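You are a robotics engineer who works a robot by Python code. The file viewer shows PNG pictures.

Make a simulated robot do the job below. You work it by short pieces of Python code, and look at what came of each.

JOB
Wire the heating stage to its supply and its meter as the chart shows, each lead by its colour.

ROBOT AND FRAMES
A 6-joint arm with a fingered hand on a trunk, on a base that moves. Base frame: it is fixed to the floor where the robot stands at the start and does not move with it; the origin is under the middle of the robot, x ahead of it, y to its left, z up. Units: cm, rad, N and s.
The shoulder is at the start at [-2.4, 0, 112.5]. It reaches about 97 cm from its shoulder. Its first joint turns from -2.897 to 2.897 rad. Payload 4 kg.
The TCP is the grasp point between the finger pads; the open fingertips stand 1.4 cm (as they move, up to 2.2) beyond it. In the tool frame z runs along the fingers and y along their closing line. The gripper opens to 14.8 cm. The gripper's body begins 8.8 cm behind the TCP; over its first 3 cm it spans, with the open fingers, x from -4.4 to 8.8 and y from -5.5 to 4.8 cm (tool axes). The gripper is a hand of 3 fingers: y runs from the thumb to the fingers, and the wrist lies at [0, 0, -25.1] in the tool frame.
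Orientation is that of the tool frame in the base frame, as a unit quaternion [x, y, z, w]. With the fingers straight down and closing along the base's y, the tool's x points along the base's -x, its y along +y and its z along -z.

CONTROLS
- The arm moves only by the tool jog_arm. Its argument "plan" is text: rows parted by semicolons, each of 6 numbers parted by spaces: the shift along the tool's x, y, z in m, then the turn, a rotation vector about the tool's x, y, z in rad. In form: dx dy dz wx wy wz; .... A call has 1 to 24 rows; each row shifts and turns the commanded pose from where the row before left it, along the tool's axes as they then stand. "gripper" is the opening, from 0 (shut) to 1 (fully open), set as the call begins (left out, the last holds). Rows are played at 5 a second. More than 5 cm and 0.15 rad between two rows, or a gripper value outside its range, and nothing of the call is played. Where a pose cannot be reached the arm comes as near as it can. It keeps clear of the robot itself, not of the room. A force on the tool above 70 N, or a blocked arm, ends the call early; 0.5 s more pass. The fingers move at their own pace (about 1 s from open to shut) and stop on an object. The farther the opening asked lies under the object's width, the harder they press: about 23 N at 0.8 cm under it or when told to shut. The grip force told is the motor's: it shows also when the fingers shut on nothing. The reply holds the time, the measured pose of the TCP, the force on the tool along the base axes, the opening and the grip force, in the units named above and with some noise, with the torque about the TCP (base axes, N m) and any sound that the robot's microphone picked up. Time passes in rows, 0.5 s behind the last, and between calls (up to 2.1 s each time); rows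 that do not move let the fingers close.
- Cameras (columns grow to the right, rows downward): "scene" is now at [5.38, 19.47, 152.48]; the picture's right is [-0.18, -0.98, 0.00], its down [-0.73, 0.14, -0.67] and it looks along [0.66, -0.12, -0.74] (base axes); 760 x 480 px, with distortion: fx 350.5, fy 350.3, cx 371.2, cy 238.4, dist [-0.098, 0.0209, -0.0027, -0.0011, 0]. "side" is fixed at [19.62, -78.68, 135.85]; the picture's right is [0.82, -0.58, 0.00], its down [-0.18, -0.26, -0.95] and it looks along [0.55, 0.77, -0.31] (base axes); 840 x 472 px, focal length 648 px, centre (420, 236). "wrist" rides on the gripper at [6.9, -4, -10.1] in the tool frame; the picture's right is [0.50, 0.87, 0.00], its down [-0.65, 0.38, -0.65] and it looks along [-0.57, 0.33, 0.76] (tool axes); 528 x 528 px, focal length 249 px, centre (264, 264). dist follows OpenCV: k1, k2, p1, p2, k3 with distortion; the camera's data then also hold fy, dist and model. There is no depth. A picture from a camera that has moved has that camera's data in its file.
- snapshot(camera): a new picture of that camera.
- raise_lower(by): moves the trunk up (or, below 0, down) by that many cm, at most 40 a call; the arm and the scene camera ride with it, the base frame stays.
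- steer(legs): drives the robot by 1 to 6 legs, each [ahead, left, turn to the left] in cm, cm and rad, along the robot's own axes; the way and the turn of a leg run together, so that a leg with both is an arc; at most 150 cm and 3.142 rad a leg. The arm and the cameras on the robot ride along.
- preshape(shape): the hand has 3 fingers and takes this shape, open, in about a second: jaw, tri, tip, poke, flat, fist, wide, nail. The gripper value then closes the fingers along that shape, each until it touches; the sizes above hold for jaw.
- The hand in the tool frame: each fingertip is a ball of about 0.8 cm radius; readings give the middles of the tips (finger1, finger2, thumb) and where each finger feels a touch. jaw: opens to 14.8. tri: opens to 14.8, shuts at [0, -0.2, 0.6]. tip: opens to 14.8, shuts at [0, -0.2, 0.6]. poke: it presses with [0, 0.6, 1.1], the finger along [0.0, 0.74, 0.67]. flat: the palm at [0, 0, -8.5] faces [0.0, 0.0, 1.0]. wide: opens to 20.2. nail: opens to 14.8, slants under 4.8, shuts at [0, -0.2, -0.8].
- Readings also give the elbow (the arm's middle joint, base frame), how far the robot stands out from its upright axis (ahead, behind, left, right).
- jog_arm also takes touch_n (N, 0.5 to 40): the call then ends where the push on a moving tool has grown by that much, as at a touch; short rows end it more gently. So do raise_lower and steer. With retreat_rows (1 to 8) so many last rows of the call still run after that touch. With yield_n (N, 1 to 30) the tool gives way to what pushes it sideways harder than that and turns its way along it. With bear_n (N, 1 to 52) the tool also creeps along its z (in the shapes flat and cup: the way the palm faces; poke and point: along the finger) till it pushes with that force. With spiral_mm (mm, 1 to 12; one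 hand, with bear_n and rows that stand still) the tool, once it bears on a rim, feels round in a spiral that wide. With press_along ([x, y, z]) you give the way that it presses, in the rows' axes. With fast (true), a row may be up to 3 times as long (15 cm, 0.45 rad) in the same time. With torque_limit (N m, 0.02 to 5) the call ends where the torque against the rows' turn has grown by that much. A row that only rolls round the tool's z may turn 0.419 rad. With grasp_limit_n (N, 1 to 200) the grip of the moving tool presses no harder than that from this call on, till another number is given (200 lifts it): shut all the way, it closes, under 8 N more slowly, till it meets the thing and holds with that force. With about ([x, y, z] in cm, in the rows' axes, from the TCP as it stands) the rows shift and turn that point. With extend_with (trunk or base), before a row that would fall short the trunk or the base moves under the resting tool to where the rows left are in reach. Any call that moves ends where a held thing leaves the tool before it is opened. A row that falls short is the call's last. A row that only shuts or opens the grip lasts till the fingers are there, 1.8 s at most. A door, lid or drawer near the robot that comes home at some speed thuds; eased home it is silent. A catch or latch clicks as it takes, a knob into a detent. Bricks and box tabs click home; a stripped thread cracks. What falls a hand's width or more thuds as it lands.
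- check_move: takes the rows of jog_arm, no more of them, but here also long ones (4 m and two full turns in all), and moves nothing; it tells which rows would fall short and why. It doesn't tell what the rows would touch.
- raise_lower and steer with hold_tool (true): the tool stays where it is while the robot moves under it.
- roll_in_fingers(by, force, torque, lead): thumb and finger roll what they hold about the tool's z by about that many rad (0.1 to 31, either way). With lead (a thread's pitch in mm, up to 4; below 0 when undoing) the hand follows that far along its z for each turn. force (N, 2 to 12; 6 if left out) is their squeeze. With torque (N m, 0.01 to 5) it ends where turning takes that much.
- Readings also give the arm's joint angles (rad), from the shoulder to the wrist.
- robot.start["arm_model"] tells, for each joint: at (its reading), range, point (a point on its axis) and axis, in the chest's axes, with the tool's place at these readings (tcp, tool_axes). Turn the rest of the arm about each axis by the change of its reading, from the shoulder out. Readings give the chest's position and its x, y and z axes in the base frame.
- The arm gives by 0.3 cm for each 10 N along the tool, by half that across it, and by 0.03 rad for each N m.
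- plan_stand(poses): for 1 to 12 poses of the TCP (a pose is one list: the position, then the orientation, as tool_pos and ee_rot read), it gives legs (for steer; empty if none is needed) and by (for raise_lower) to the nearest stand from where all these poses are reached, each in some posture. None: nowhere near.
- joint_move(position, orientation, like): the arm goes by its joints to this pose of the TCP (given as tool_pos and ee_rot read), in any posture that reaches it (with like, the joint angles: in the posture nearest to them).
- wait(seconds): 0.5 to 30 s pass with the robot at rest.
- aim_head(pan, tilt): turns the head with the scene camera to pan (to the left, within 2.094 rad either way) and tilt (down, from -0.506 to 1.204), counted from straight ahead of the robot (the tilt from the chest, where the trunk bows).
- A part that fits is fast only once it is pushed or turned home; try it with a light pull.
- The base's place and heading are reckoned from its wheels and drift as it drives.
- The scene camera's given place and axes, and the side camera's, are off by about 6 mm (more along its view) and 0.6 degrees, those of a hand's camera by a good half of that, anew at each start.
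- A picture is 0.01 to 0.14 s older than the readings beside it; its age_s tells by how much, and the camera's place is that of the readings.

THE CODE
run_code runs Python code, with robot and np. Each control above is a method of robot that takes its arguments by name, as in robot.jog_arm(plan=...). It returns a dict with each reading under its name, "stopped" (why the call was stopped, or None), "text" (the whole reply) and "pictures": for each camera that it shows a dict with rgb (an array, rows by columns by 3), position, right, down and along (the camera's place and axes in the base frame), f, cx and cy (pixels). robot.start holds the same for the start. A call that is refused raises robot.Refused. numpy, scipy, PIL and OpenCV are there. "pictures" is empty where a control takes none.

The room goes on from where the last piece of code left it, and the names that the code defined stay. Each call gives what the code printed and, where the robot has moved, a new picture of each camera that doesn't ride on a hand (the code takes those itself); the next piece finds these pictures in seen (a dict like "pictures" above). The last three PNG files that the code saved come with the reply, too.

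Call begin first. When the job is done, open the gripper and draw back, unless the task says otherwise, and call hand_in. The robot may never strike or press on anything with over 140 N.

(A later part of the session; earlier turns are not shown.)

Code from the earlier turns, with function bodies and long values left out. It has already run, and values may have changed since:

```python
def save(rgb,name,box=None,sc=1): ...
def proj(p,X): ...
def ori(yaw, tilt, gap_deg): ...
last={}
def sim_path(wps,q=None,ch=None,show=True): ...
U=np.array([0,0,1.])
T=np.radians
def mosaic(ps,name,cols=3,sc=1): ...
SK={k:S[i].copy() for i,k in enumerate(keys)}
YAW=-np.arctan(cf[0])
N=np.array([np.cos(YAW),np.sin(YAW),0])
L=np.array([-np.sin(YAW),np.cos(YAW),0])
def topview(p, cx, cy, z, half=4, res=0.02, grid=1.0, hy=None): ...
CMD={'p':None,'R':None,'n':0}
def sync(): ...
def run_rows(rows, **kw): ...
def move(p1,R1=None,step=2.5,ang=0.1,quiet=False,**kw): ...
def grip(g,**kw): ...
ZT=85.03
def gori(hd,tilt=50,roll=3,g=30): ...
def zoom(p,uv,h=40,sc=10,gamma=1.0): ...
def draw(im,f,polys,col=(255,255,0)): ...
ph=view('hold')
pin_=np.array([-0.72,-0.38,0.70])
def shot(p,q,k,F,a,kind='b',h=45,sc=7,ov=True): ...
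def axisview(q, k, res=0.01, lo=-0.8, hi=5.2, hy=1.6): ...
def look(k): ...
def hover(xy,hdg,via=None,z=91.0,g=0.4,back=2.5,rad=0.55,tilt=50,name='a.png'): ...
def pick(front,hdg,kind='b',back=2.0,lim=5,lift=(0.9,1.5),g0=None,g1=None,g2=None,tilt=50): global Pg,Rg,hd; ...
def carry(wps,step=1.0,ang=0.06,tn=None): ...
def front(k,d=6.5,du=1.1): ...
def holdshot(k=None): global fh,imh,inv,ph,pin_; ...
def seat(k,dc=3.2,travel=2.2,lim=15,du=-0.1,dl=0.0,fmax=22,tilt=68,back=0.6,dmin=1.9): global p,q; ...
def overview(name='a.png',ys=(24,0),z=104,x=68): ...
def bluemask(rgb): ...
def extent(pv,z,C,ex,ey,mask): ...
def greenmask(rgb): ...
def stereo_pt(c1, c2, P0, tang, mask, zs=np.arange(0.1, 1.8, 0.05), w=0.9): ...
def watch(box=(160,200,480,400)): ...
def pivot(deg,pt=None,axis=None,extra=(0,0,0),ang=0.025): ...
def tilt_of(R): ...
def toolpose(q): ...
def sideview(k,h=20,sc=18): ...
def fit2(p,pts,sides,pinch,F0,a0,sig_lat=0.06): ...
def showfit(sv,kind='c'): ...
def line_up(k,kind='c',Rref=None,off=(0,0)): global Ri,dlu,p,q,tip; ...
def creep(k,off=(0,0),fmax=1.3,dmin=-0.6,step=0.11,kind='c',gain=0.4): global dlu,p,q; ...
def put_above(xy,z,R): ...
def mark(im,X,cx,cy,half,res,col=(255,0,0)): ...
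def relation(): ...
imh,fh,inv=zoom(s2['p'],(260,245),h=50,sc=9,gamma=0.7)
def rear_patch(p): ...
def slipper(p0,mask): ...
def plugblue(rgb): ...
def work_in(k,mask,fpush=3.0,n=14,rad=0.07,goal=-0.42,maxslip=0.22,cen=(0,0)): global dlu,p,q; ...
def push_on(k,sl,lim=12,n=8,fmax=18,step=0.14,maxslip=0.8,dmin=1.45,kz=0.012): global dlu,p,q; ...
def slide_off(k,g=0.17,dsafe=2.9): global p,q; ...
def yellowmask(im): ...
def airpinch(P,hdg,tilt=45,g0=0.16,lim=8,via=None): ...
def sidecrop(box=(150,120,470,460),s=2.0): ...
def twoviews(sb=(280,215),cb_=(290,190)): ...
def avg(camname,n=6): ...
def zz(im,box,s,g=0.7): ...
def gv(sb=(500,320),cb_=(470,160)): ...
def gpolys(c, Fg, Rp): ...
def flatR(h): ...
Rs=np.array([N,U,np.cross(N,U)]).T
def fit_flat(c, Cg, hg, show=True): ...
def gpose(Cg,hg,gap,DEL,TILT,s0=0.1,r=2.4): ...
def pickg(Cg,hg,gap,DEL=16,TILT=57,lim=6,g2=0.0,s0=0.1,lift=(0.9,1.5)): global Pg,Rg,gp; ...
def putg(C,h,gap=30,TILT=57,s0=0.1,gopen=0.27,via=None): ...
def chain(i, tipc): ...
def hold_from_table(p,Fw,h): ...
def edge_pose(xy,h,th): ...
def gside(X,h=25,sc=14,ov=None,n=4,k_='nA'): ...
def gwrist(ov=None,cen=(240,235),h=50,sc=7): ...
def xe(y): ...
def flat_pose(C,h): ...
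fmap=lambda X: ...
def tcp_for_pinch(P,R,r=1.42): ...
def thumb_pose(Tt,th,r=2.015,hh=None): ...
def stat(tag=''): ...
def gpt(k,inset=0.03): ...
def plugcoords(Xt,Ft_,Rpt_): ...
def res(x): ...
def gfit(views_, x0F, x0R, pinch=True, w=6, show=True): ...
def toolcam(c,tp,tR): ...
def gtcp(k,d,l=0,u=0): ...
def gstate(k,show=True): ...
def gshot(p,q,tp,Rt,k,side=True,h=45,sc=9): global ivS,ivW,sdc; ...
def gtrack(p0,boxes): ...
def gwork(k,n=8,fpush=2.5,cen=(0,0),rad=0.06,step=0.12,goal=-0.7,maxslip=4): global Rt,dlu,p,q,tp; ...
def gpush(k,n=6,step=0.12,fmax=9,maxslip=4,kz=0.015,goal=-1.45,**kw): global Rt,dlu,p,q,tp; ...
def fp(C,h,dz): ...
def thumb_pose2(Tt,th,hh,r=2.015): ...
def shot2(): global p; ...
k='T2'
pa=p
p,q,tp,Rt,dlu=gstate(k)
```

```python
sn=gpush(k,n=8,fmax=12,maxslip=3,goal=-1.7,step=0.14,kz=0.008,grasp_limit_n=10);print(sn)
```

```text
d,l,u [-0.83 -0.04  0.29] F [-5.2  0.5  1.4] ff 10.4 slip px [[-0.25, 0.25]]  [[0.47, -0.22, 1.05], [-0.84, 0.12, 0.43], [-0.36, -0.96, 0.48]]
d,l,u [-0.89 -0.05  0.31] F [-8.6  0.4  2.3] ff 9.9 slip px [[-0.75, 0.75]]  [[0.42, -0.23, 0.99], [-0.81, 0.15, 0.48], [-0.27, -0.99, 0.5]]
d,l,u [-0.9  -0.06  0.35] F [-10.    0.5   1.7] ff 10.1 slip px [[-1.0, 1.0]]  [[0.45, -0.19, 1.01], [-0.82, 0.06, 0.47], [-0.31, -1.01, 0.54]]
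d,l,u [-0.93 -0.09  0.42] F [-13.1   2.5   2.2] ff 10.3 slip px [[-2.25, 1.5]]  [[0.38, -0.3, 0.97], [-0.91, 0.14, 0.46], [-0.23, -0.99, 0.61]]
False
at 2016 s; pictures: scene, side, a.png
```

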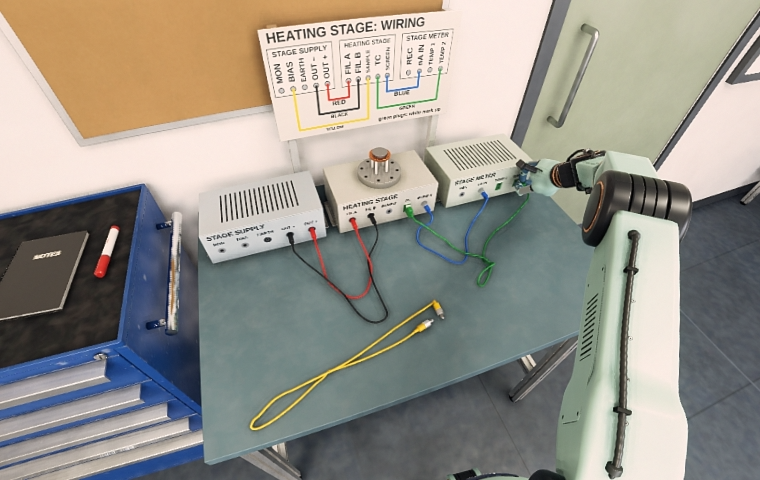

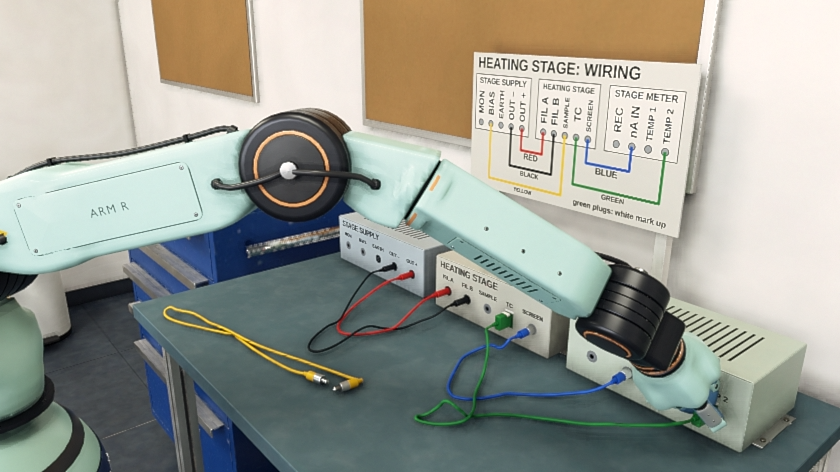

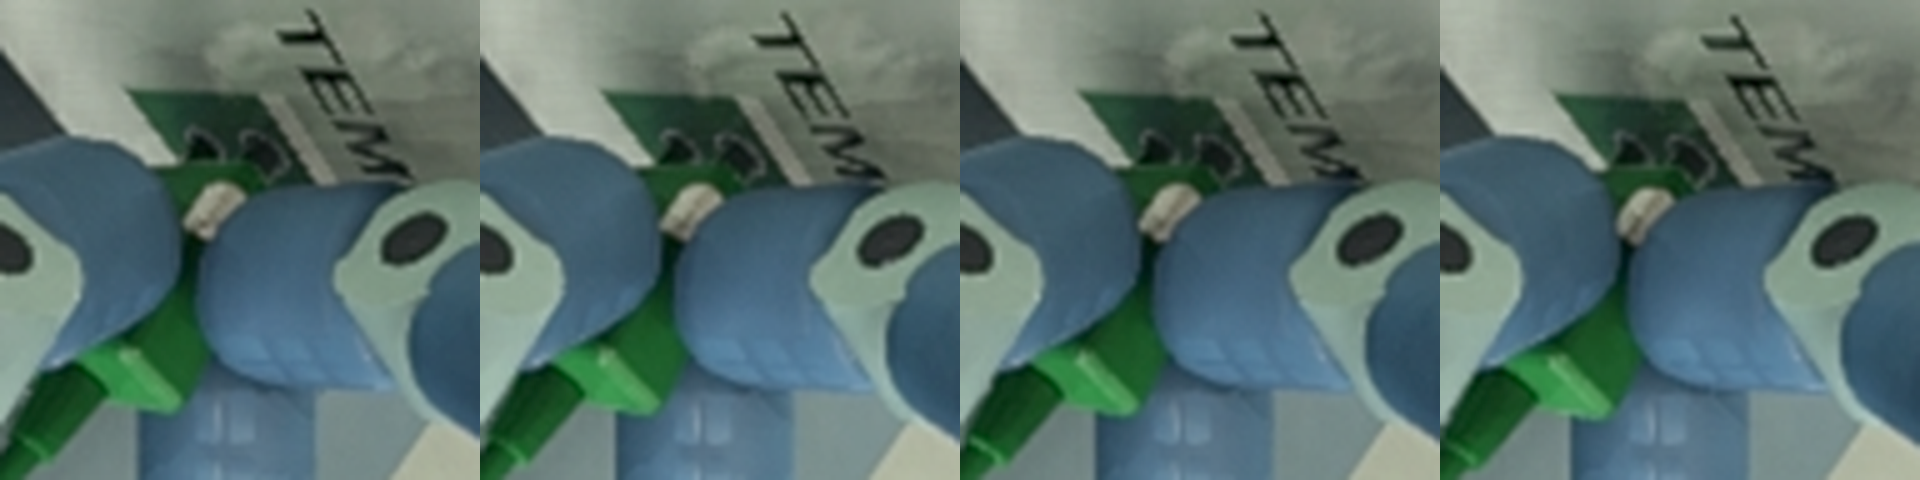

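```python
move(CMD['p']-N*0.42-U*0.03,step=0.15,quiet=True);stat()
run_rows([[0]*6]*3,gripper=0.125,grasp_limit_n=200);stat();sync()
move(CMD['p']-N*0.7,step=0.3,quiet=True)
move(CMD['p']-N*1.0+U*0.4,step=0.4,gripper=0.17,quiet=True)
move(CMD['p']-N*1.0+U*2.0,ori(YAW,T(55),30),step=0.5,ang=0.05,gripper=0.3)
p,q=look(k)
im,f_,iv=zoom(p,proj(q,SK[k]-N*1.5),60,7,0.8)
draw(im,f_,gpolys(q,SK[k]-N*0.5,Rs))
save(im,'a.png')
save(axisview(q,k,hy=2.2),'b.png')
```

```text
op 1.34 ff 10.4 F [-5.68, -0.09, 0.77] touch [[0.44, -0.16, 1.07], [-0.83, 0.17, 0.42], [-0.32, -1.01, 0.51]] 
    [[89.39, -42.55, 91.29], [88.66, -43.57, 90.36], [88.5, -41.21, 90.13]] [[0.54, 0.38, 0.41], [-1.0, 0.61, 0.53], [0.03, -1.53, 0.54]]
 op 1.79 ff 0.1 F [-0.09, -0.06, -0.17] touch None 
    [[89.4, -42.46, 91.56], [88.46, -43.75, 90.28], [88.36, -41.02, 90.06]] [[0.79, 0.41, 0.27], [-1.24, 0.66, 0.47], [0.03, -1.77, 0.52]]
err 0.21/0.006 p [86.17, -42.55, 93.25] F [0.7, -0.3, 0.1] op 4.51 ff 0.1  
TCP d,l,u [ 4.868 -0.066  4.282] F [-0.172  0.244  0.25 ] ff 0.2 tips [[2.58, 1.44, 0.58], [-2.59, 1.49, 0.63], [-0.04, -3.08, 0.54]] None
at 2024 s; pictures: scene, side, a.png, b.png
```

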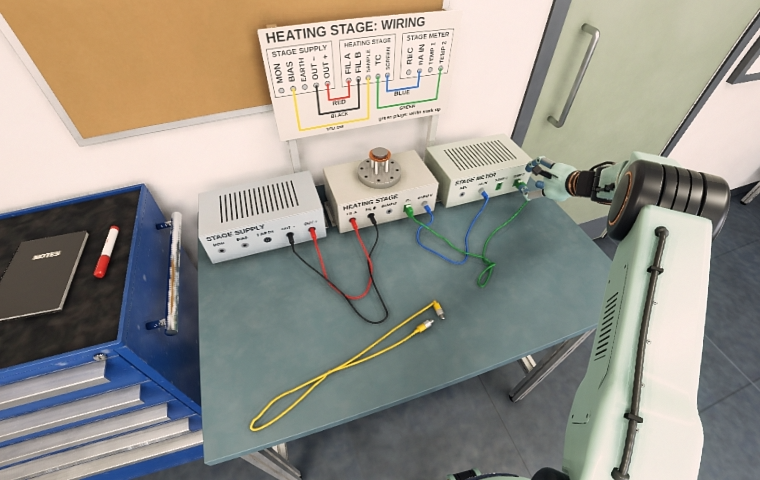

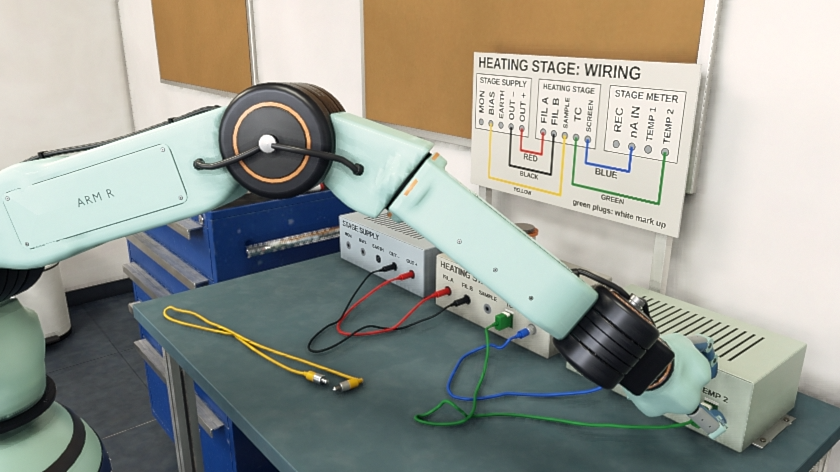

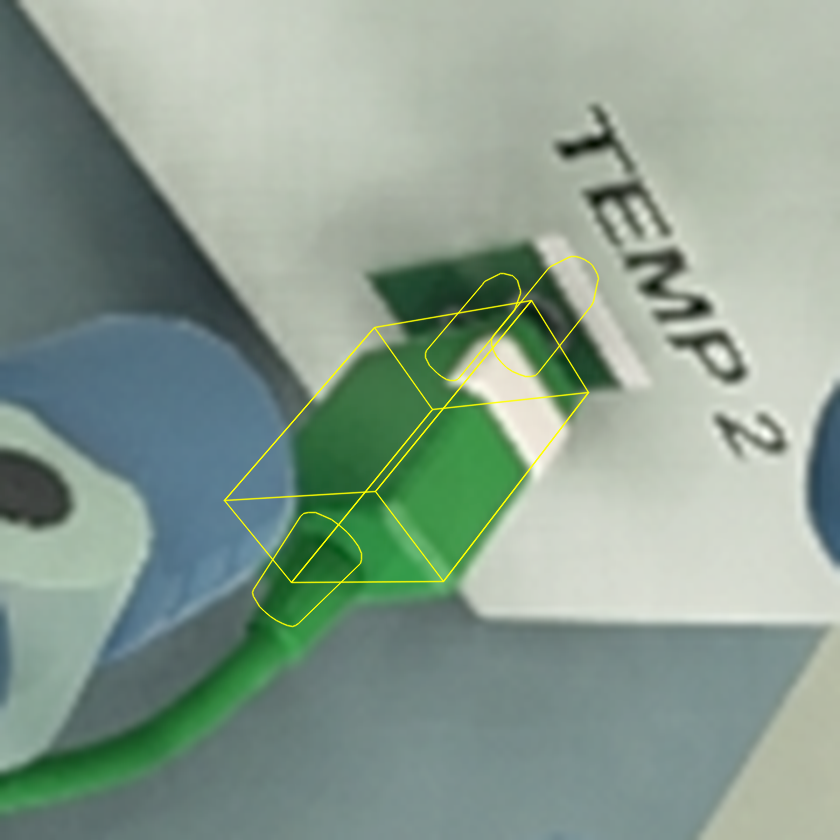

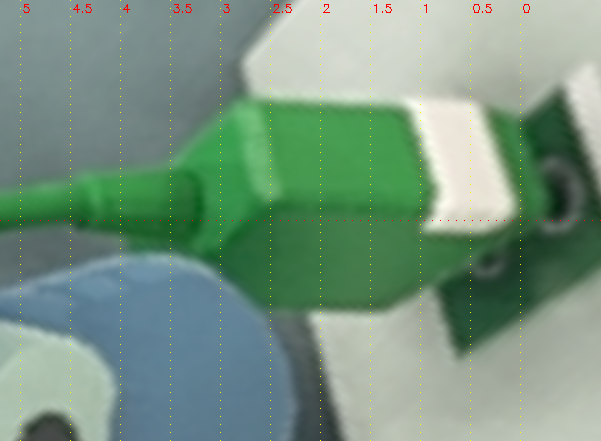

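```python
grip(0.2)
seat(k,dc=4.35,travel=2.2,lim=12,du=0.05,back=0,tilt=66,dmin=2.7,fmax=24)
```

```text
grip p [86.16, -42.56, 93.24] F [-0.6, 0.8, -0.1] op 2.72 ff 0.2  {'mean force': [0.03, 0.08, -0.27]}
   tips [[1.6, 0.88, 0.53], [-1.59, 0.86, 0.51], [0.01, -2.11, 0.53]]
  -> [ 86.22  -42.492  89.242] q [ 0.755  1.14   1.124 -1.298 -0.822  1.92 ] min|j6| 0.72 margin 0.81 jump 0.11 e 0.0000
['T1'] [ 0.076  0.07  -0.062] [0.16, 0.09, -0.18]
grip p [86.14, -42.41, 89.38] F [1.0, 0.7, 1.1] op 0.72 ff 8.6  {'mean force': [0.13, -0.06, 0.53], 'touch': [[1.04, 0.6, 0.75], [-0.48, 0.17, 0.6], [-0.25, -0.34, 0.58]]}
   tips [[1.49, 0.89, 0.52], [-0.76, 0.55, 0.63], [0.01, -0.93, 0.61]]
TCP d,l,u [4.851 0.09  0.341] F [ 1.085 -0.101  0.57 ] ff 8.3 tips [[1.49, 0.89, 0.52], [-0.76, 0.55, 0.63], [0.01, -0.93, 0.61]] [[1.06, 0.59, 0.89], [-0.51, 0.18, 0.57], [-0.25, -0.32, 0.55]]
  push 0.3 F [-2.8, -0.3, 0.9] d 4.81 None None
  push 0.6 F [-7.5, 0.4, 2.7] d 4.59 None None
  push 0.9 F [-11.5, 0.3, 3.6] d 4.50 None None
  push 1.2 F [-14.5, 1.0, 3.9] d 4.53 None None
  push 1.5 F [-14.4, 0.3, 3.9] d 4.04 snap None
TCP d,l,u [3.987 0.025 0.41 ] F [-13.396   1.353   3.93 ] ff 12.2 tips [[1.52, 0.81, 0.47], [-0.76, 0.55, 0.63], [-0.06, -0.71, 0.64]] [[1.18, 0.63, 0.93], [-0.41, 0.16, 0.57], [-0.17, -0.38, 0.63]]
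grip p [87.11, -42.45, 89.47] F [-0.4, 0.2, 0.6] op 2.78 ff 0.0  {'mean force': [0.09, 0.3, 0.4]}
   tips [[1.86, 1.1, 0.63], [-1.98, 1.1, 0.64], [0.04, -2.29, 0.54]]
err 0.08/0.007 p [84.42, -42.67, 93.0] F [0.1, 0.3, -0.1] op 5.05 ff 0.0  
TCP d,l,u [6.644 0.005 3.961] F [-0.008  0.021 -0.12 ] ff 0.1 tips [[2.95, 1.71, 0.53], [-2.8, 1.72, 0.58], [0.0, -3.4, 0.53]] None
at 2042 s; pictures: scene, side, a.png
```

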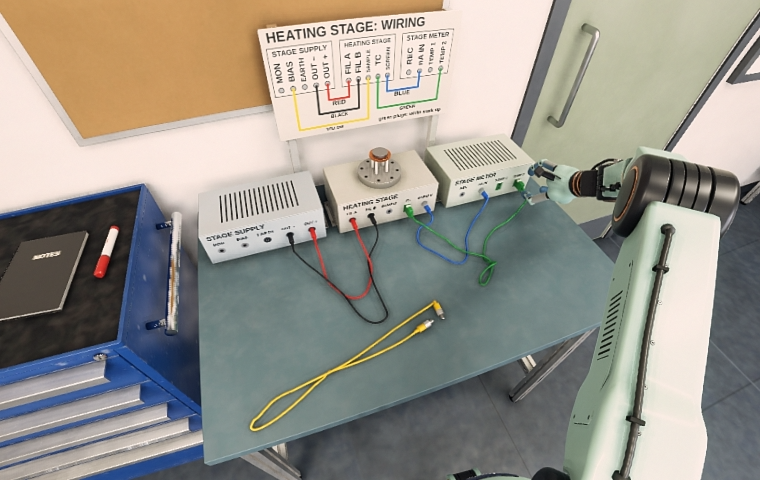

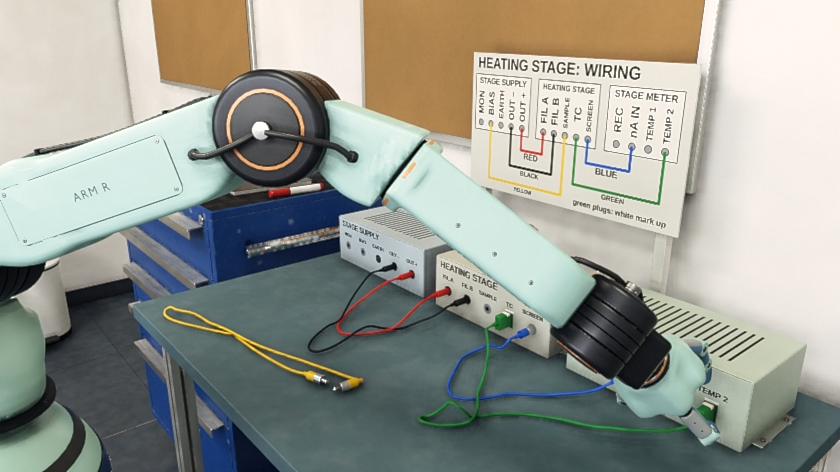

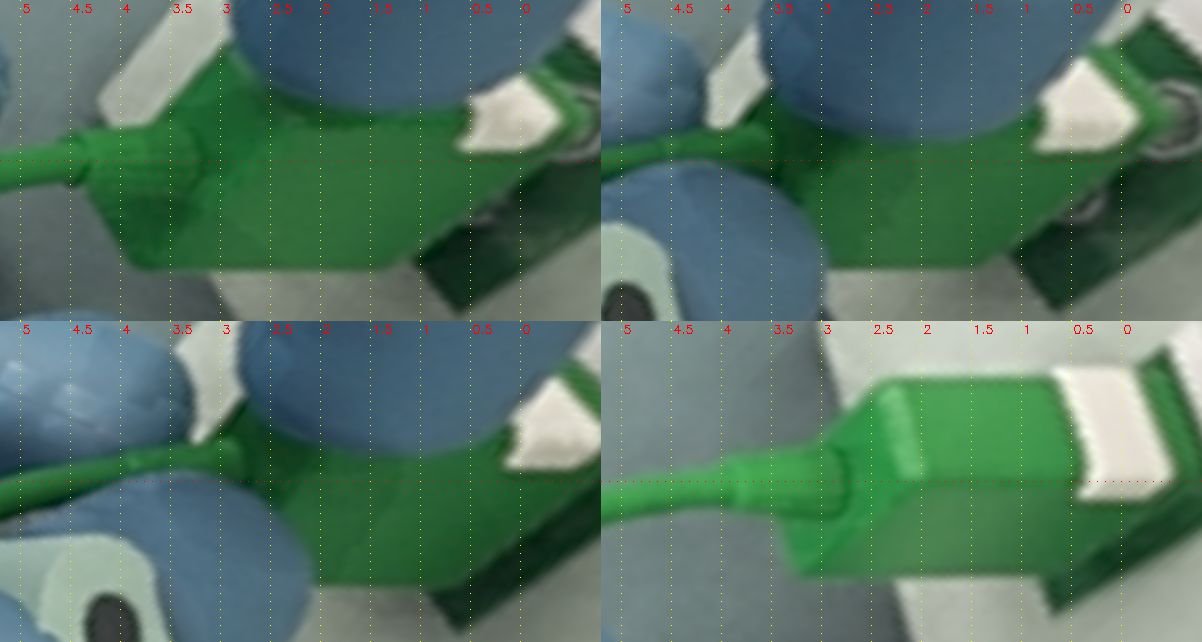

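```python
move(CMD['p']-N*4+U*6,step=1.5,quiet=True)
wps=[(np.array([72,-25,100.]),gori(T(-10),45,0)),(np.array([60,-6,97.]),gori(T(-40),15,0))]
sim_path(wps)
```

```text
  -> [ 72. -25. 100.] q [ 0.548  0.355  2.076 -1.089 -0.35   1.892] min|j6| 0.35 margin 0.49 jump 0.08 e 0.0000
  -> [60. -6. 97.] q [ 0.05   0.158  2.236 -3.51  -0.43   5.16 ] min|j6| 0.04 margin -2.16 jump 1.00 e 0.0000
at 2043 s; pictures: scene, side
```

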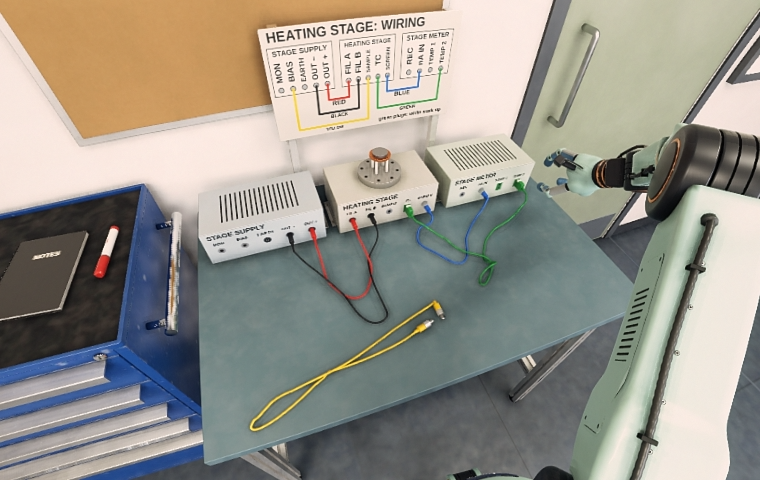

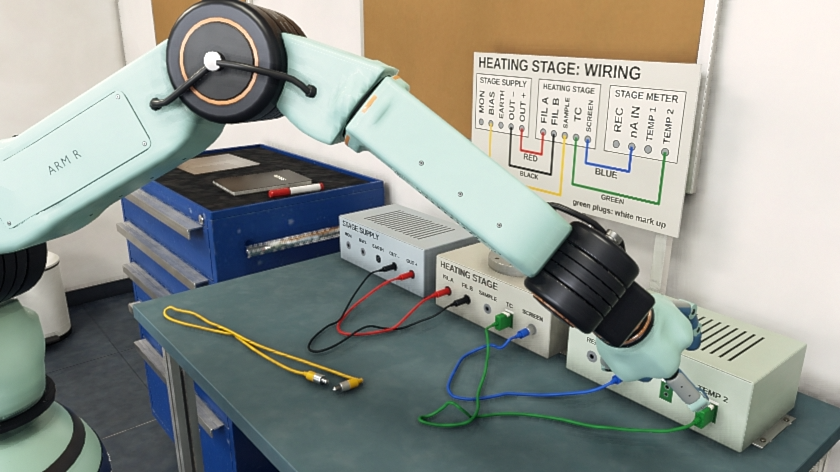

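```python
sc=avg('scene',4)
save(topview(sc,60,12,ZT+0.4,32,0.05,5.0,hy=20),'b.png')
via=[(np.array([74,-25,100.]),gori(T(-15),52,0)),(np.array([66,-8,98.]),gori(T(-50),52,0))]
c=hover((56.5,-2.5),-75,via=via,z=92,g=0.5,back=2.5,rad=0.7,tilt=50)
```

```text
-> [ 74. -25. 100.] q [ 0.498  0.39   2.107 -0.55  -0.434  1.461] min|j6| 0.43 margin 0.46 jump 0.13 e 0.0000
  -> [66. -8. 98.] q [-0.201  0.336  2.303  1.385 -0.805  0.569] min|j6| 0.43 margin 0.24 jump 0.19 e 0.0000
  -> [55.853 -0.085 96.   ] q [-0.517  0.398  2.275  1.99  -1.047  0.731] min|j6| 0.84 margin 0.26 jump 0.07 e 0.0000
  -> [55.853 -0.085 92.   ] q [-0.51   0.509  2.267  1.927 -1.005  0.84 ] min|j6| 1.01 margin 0.29 jump 0.04 e 0.0000
 p [55.8, -0.14, 91.86] F [-0.1, 0.1, 0.0] op 7.33 ff 0.1
at 2050 s; pictures: scene, side, b.png, a.png
```

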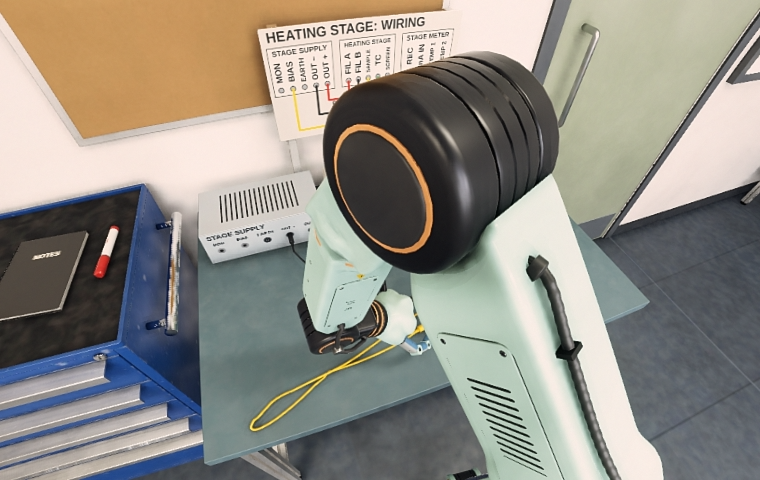

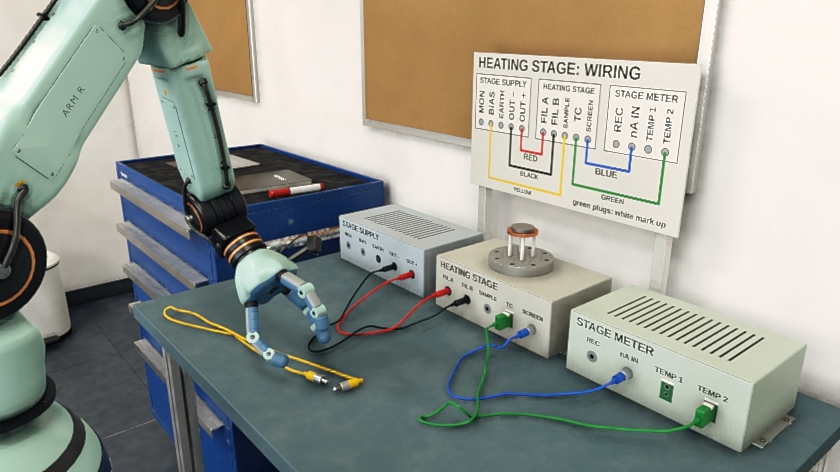

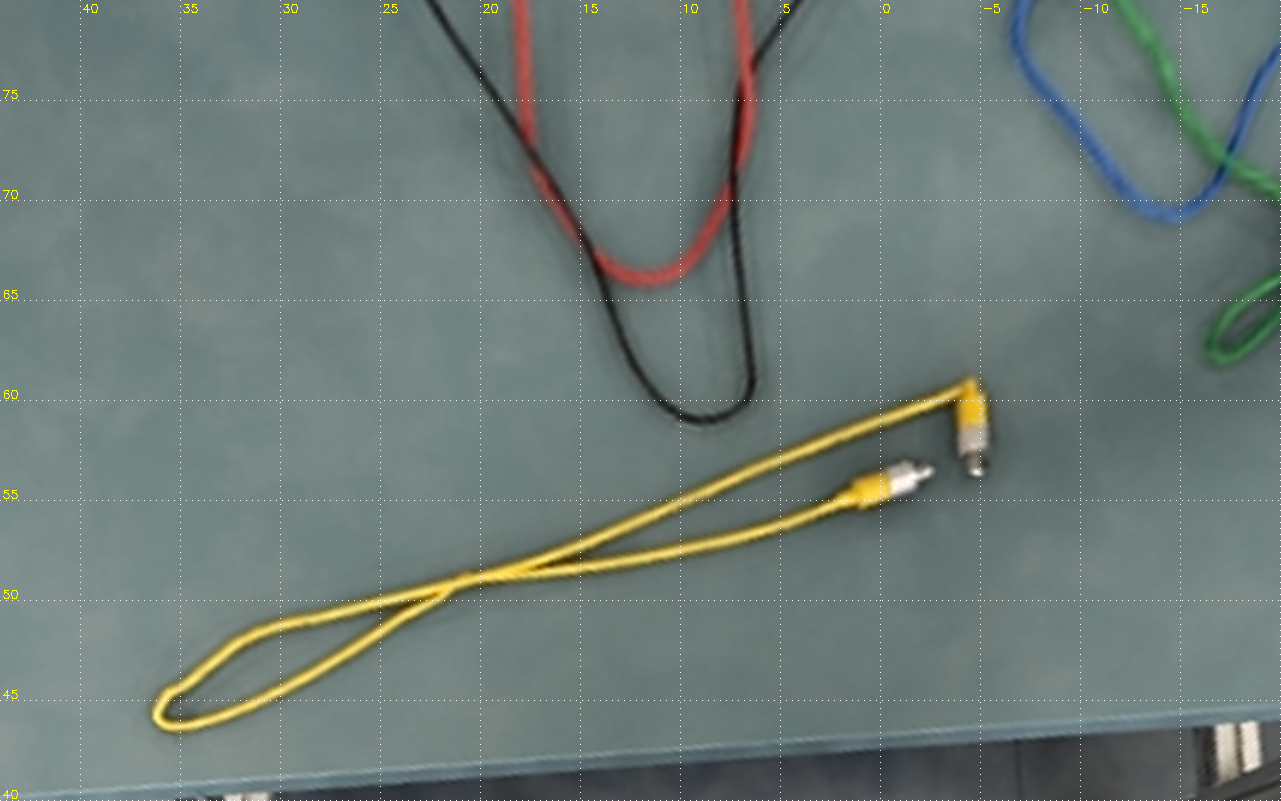

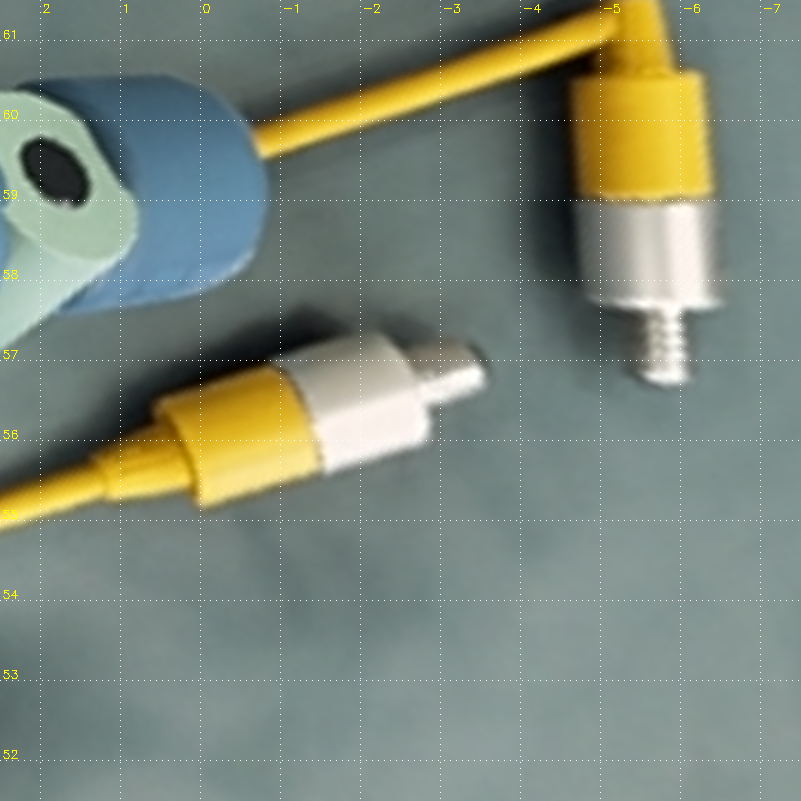

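```python
pick((56.68,-2.55),-72.8,kind='c',back=2.05,g0=0.17,g1=0.135,g2=0.065)
```

```text
err 0.19/0.005 p [56.07, -0.79, 87.85] F [-0.6, 0.1, 0.8] op 2.35 ff 0.2  
down z 87.12 op 2.49 ff 0.1 F [-0.76, 0.13, 3.4] 
    tips [[1.79, 1.01, 0.62], [-1.68, 1.18, 0.54], [0.03, -2.01, 0.58]] 
    touch [None, [-2.49, 0.94, 1.18], [-0.49, -2.19, 1.55]] 
    W [None, [54.13, -1.16, 84.99], [57.8, -0.46, 85.02]] tipz [88.295 86.041 86.064]
down z 86.72 op 1.71 ff 0.2 F [1.22, -0.8, 7.15] 
    tips [[1.43, 0.7, 0.59], [-1.24, 0.97, 0.53], [-0.01, -1.41, 0.47]] 
    touch [None, [-1.76, 0.71, 1.03], [-0.52, -1.39, 1.29]] 
    W [None, [54.56, -1.13, 85.1], [56.96, -0.62, 85.05]] tipz [87.562 85.868 85.922]
closed z 86.72 op 1.52 ff 4.8 F [0.19, -0.03, 4.29] 
    tips [[0.82, 0.5, 0.29], [-1.1, 0.8, 0.47], [-0.03, -1.31, 0.48]] 
    touch [[0.55, 0.46, 1.18], [-0.93, 0.3, 0.51], [-0.46, -1.03, 0.82]] 
    W [[56.33, -2.13, 86.5], [55.37, -0.97, 85.86], [56.73, -0.63, 85.52]] tipz [87.268 85.944 85.936]
lift z 87.44 op 1.53 ff 3.0 F [0.29, -0.02, -0.29] 
    tips [[0.85, 0.46, 0.38], [-1.26, 0.8, 0.44], [-0.07, -1.42, 0.53]] 
    touch [None, [-1.1, 0.19, 0.66], [-0.42, -0.89, 0.67]] 
    W [None, [55.39, -0.92, 86.33], [56.62, -0.59, 86.41]] tipz [87.936 86.576 86.557]
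lift z 88.80 op 1.49 ff 2.8 F [0.2, 0.1, -0.39] 
    tips [[0.85, 0.46, 0.38], [-1.12, 0.82, 0.48], [-0.07, -1.42, 0.53]] 
    touch [None, [-1.0, 0.19, 0.72], [-0.38, -0.92, 0.62]] 
    W [None, [55.47, -0.99, 87.72], [56.66, -0.53, 87.82]] tipz [89.296 88.013 87.917]
at 2065 s; pictures: scene, side, b.png
```

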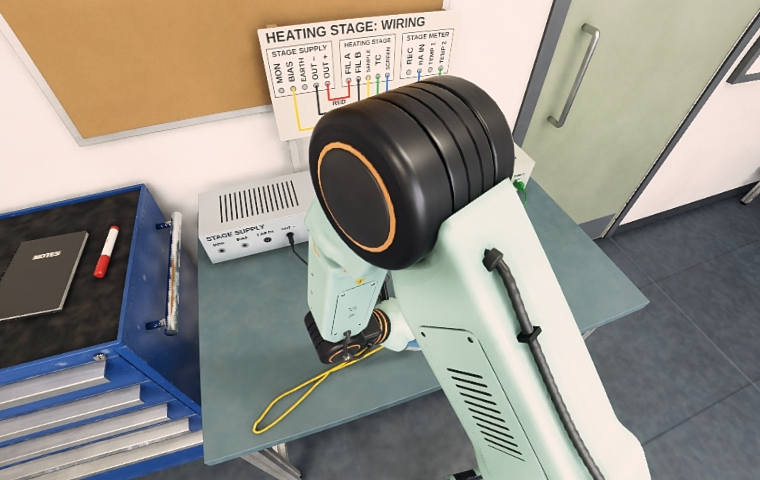

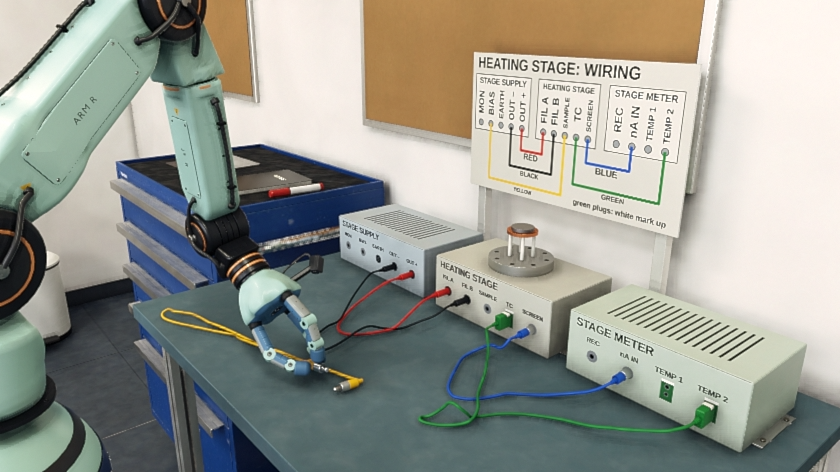

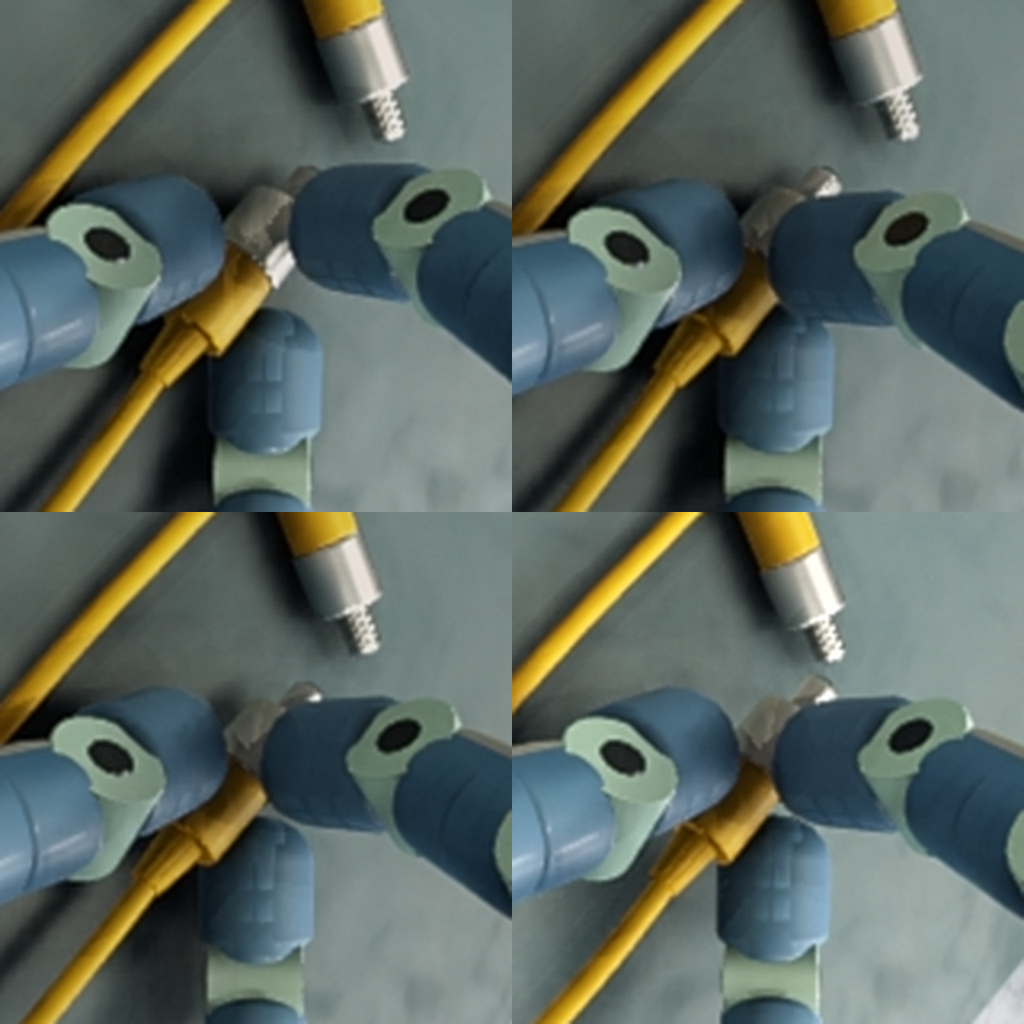

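```python
k='BIAS'
wps=[(np.array([58,0,93.]),gori(T(-70),50,2)),(np.array([66,4,95.]),gori(T(-50),50,2)),(np.array([72,16,95.]),gori(T(-25),52,2)),(np.array([74,28,93.]),gori(T(-15),52,2)),(front(k,10,0.6)+L*1.0,gori(T(-15),52,2))]
ok=carry(wps,step=1.0,ang=0.06)
holdshot()
s1=sideview(k);save(s1['raw'],'a.png')
```

```text
-> [58.  0. 93.] q [-0.492  0.485  2.253  1.871 -0.994  0.76 ] min|j6| 0.97 margin 0.30 jump 0.04 e 0.0000
  -> [66.  4. 95.] q [-0.479  0.46   2.182  1.627 -0.897  0.593] min|j6| 0.90 margin 0.32 jump 0.04 e 0.0000
  -> [72. 16. 95.] q [-0.584  0.53   2.068  1.352 -0.803  0.524] min|j6| 0.80 margin 0.39 jump 0.03 e 0.0000
  -> [74. 28. 93.] q [-0.718  0.677  1.845  1.396 -0.779  0.401] min|j6| 0.78 margin 0.52 jump 0.03 e 0.0000
  -> [75.301 34.372 89.715] q [-0.785  0.839  1.618  1.516 -0.812  0.305] min|j6| 0.79 margin 0.76 jump 0.05 e 0.0000
err 0.19/0.003 p [58.05, 0.18, 93.04] F [0.2, 0.1, 0.3] op 1.49 ff 3.0  {'touch': [None, [-1.04, 0.14, 0.7], [-0.47, -0.89, 0.57]]}
err 0.35/0.007 p [65.98, 3.77, 94.74] F [0.0, 0.8, -0.2] op 1.49 ff 2.9  {'touch': [None, [-0.95, 0.2, 0.69], [-0.41, -0.95, 0.57]]}
err 0.17/0.007 p [72.03, 16.15, 94.93] F [0.6, -0.3, 0.1] op 1.49 ff 2.9  {'touch': [None, [-0.98, 0.22, 0.69], [-0.4, -0.92, 0.75]]}
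err 0.16/0.001 p [73.98, 28.07, 92.86] F [0.4, 0.7, 0.5] op 1.49 ff 3.0  {'touch': [None, [-0.98, 0.18, 0.75], [-0.42, -0.86, 0.66]]}
err 0.21/0.001 p [75.21, 34.46, 89.88] F [0.4, 0.1, 0.4] op 1.49 ff 2.6  {'touch': [None, [-1.01, 0.12, 0.65], [-0.38, -0.87, 0.72]]}
pinch [-0.637 -0.398  0.665] ff 3.2 [None, [-0.88, 0.13, 0.64], [-0.41, -0.9, 0.77]]
['BIAS', 'EARTH'] [-0.063 -0.053 -0.019]
at 2079 s; pictures: scene, side, b.png, a.png
```

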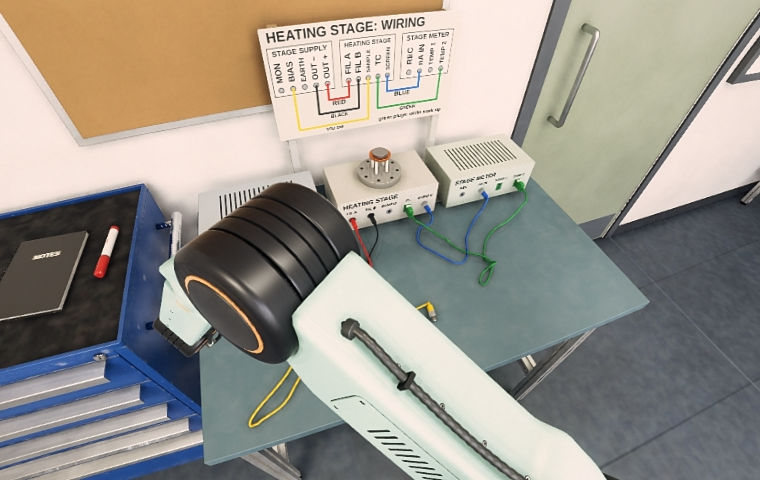

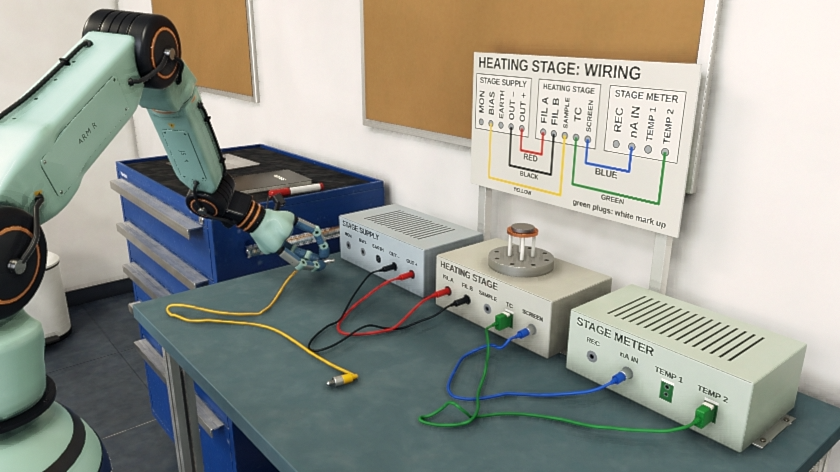

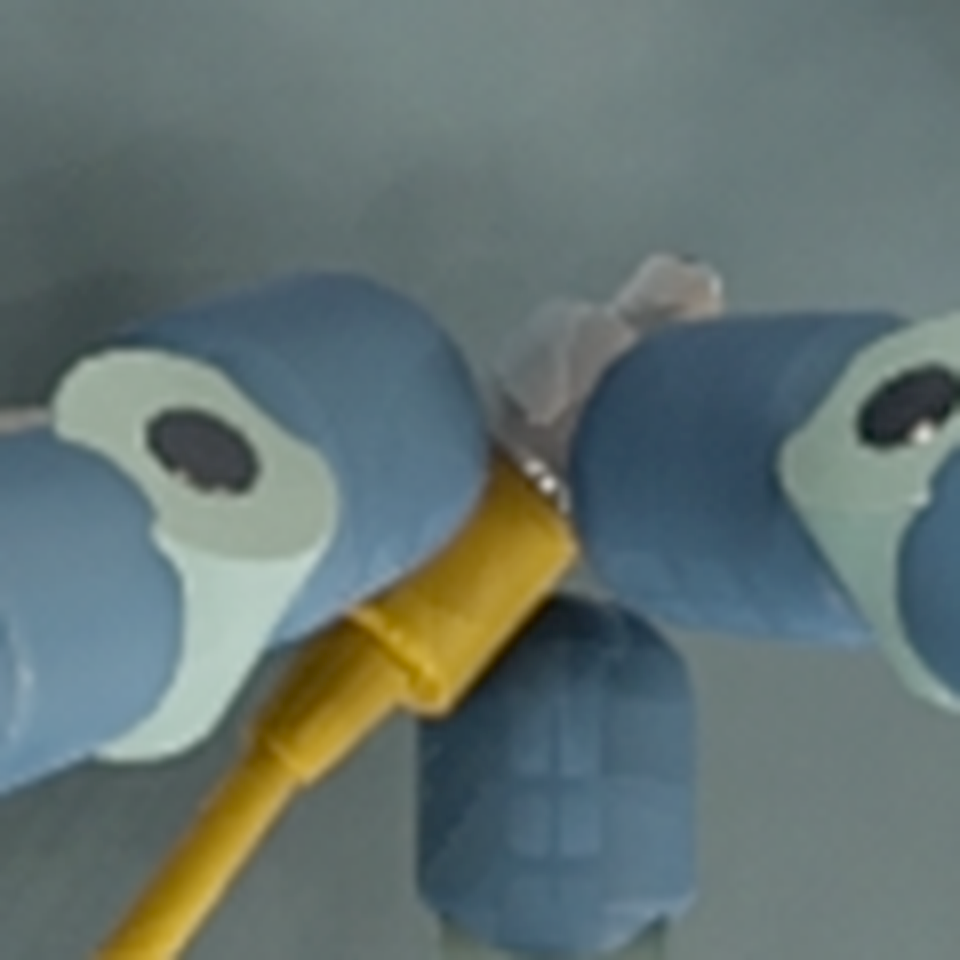

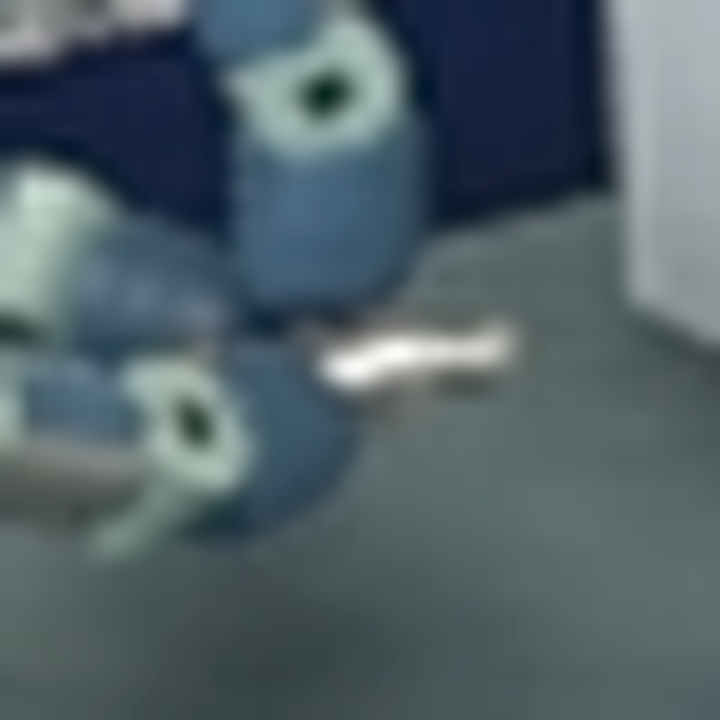

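```python
A0=np.array([0.55,0.32,0.77]);A0/=np.linalg.norm(A0)
F,a=fit2(ph,[(0.85,inv((682,285))),(-3.0,inv((388,668))),(-3.9,inv((278,760)))],[(s1,[(0.6,(488,352)),(-0.2,(410,368))])],pin_,np.array([0.43,0.28,2.47]),A0)
showfit(s1);relation()
```

```text
fit F [0.447 0.266 2.271] a [0.547 0.329 0.77 ] dev deg [ 0.507 -0.109] alpha 39.7 res [ 0.7  0.2 -3.1 -1.   2.5  0.7 -0.7 -0.6 -0.1  0.7 -0.2 -0.3  0.  -0. ]
s -1.22 up 1.57 lat 0.02
s -2.05 up 0.20 lat 1.30
s -2.07 up 0.17 lat -1.08
at 2079 s; pictures: a.png
```

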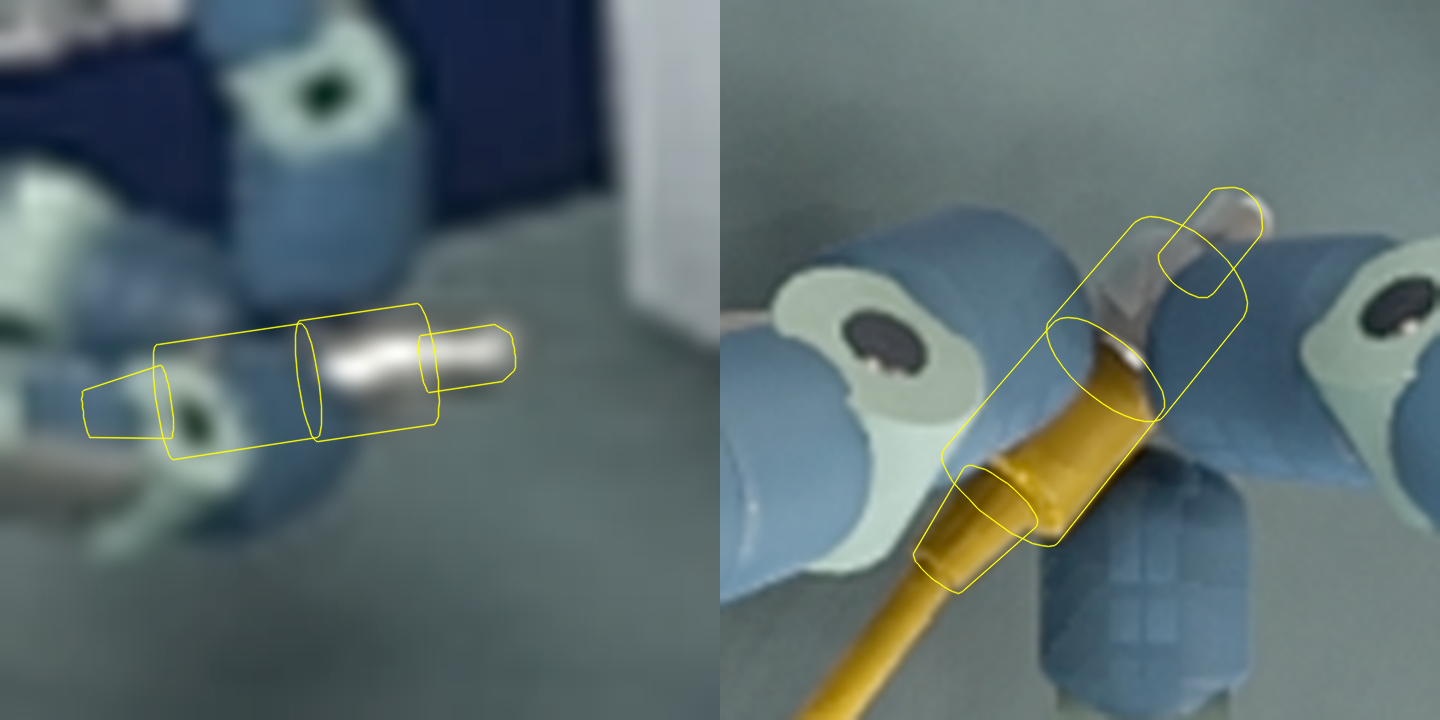

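```python
F,a=fit2(ph,[(0.85,inv((690,288))),(-3.0,inv((372,668))),(-3.9,inv((280,762)))],[(s1,[(0.6,(488,352)),(-0.2,(410,368))])],pin_,F,a)
line_up(k,Rref=ori(YAW,T(52),30))
im1,_=shot(p,q,k,F,a,'c',ov=False,sc=9);im2,_=shot(p,q,k,F,a,'c',sc=9)
mosaic([im1,im2],'a.png',2)
```

```text
fit F [0.438 0.291 2.26 ] a [0.564 0.34  0.752] dev deg [ 0.101 -1.534] alpha 41.2 res [-0.1  0.3 -0.8 -0.8  0.7  0.3 -0.7 -0.2 -0.1  0.6 -0.6 -0.6  0.  -0.1]
  -> [78.819 33.639 90.209] q [-0.643  0.766  1.694  1.153 -0.509  0.27 ] min|j6| 0.51 margin 0.87 jump 0.06 e 0.0000
  -> [80.714 33.781 90.209] q [-0.624  0.792  1.627  1.199 -0.482  0.202] min|j6| 0.48 margin 0.90 jump 0.04 e 0.0000
err 0.15/0.003 p [78.8, 33.52, 90.3] F [-0.7, 1.0, 0.3] op 1.25 ff 3.4  {'touch': [None, [-0.99, 0.28, 0.69], [-0.36, -0.81, 0.73]]}
err 0.22/0.004 p [80.62, 33.69, 90.38] F [0.4, 0.1, 0.1] op 1.25 ff 2.8  {'touch': [None, [-1.02, 0.34, 0.64], [-0.49, -0.85, 0.63]]}
tip d,l,u [ 1.656 -0.108  0.135] socks ['MON', 'BIAS'] F [-0.28, 0.06, -0.08] ff 2.9 touch [None, [-1.03, 0.3, 0.7], [-0.44, -0.79, 0.72]]
tip d,l,u [ 0.665  0.081 -0.128] socks ['MON'] F [0.04, 0.06, -0.47] ff 2.8 touch [None, [-1.02, 0.22, 0.66], [-0.41, -0.93, 0.61]]
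tip d,l,u [ 0.31  -0.021 -0.015] socks ['MON'] F [-0.11, 0.28, -0.11] ff 3.2 touch [None, [-1.06, 0.23, 0.68], [-0.32, -0.92, 0.67]]
at 2086 s; pictures: scene, side, a.png
```

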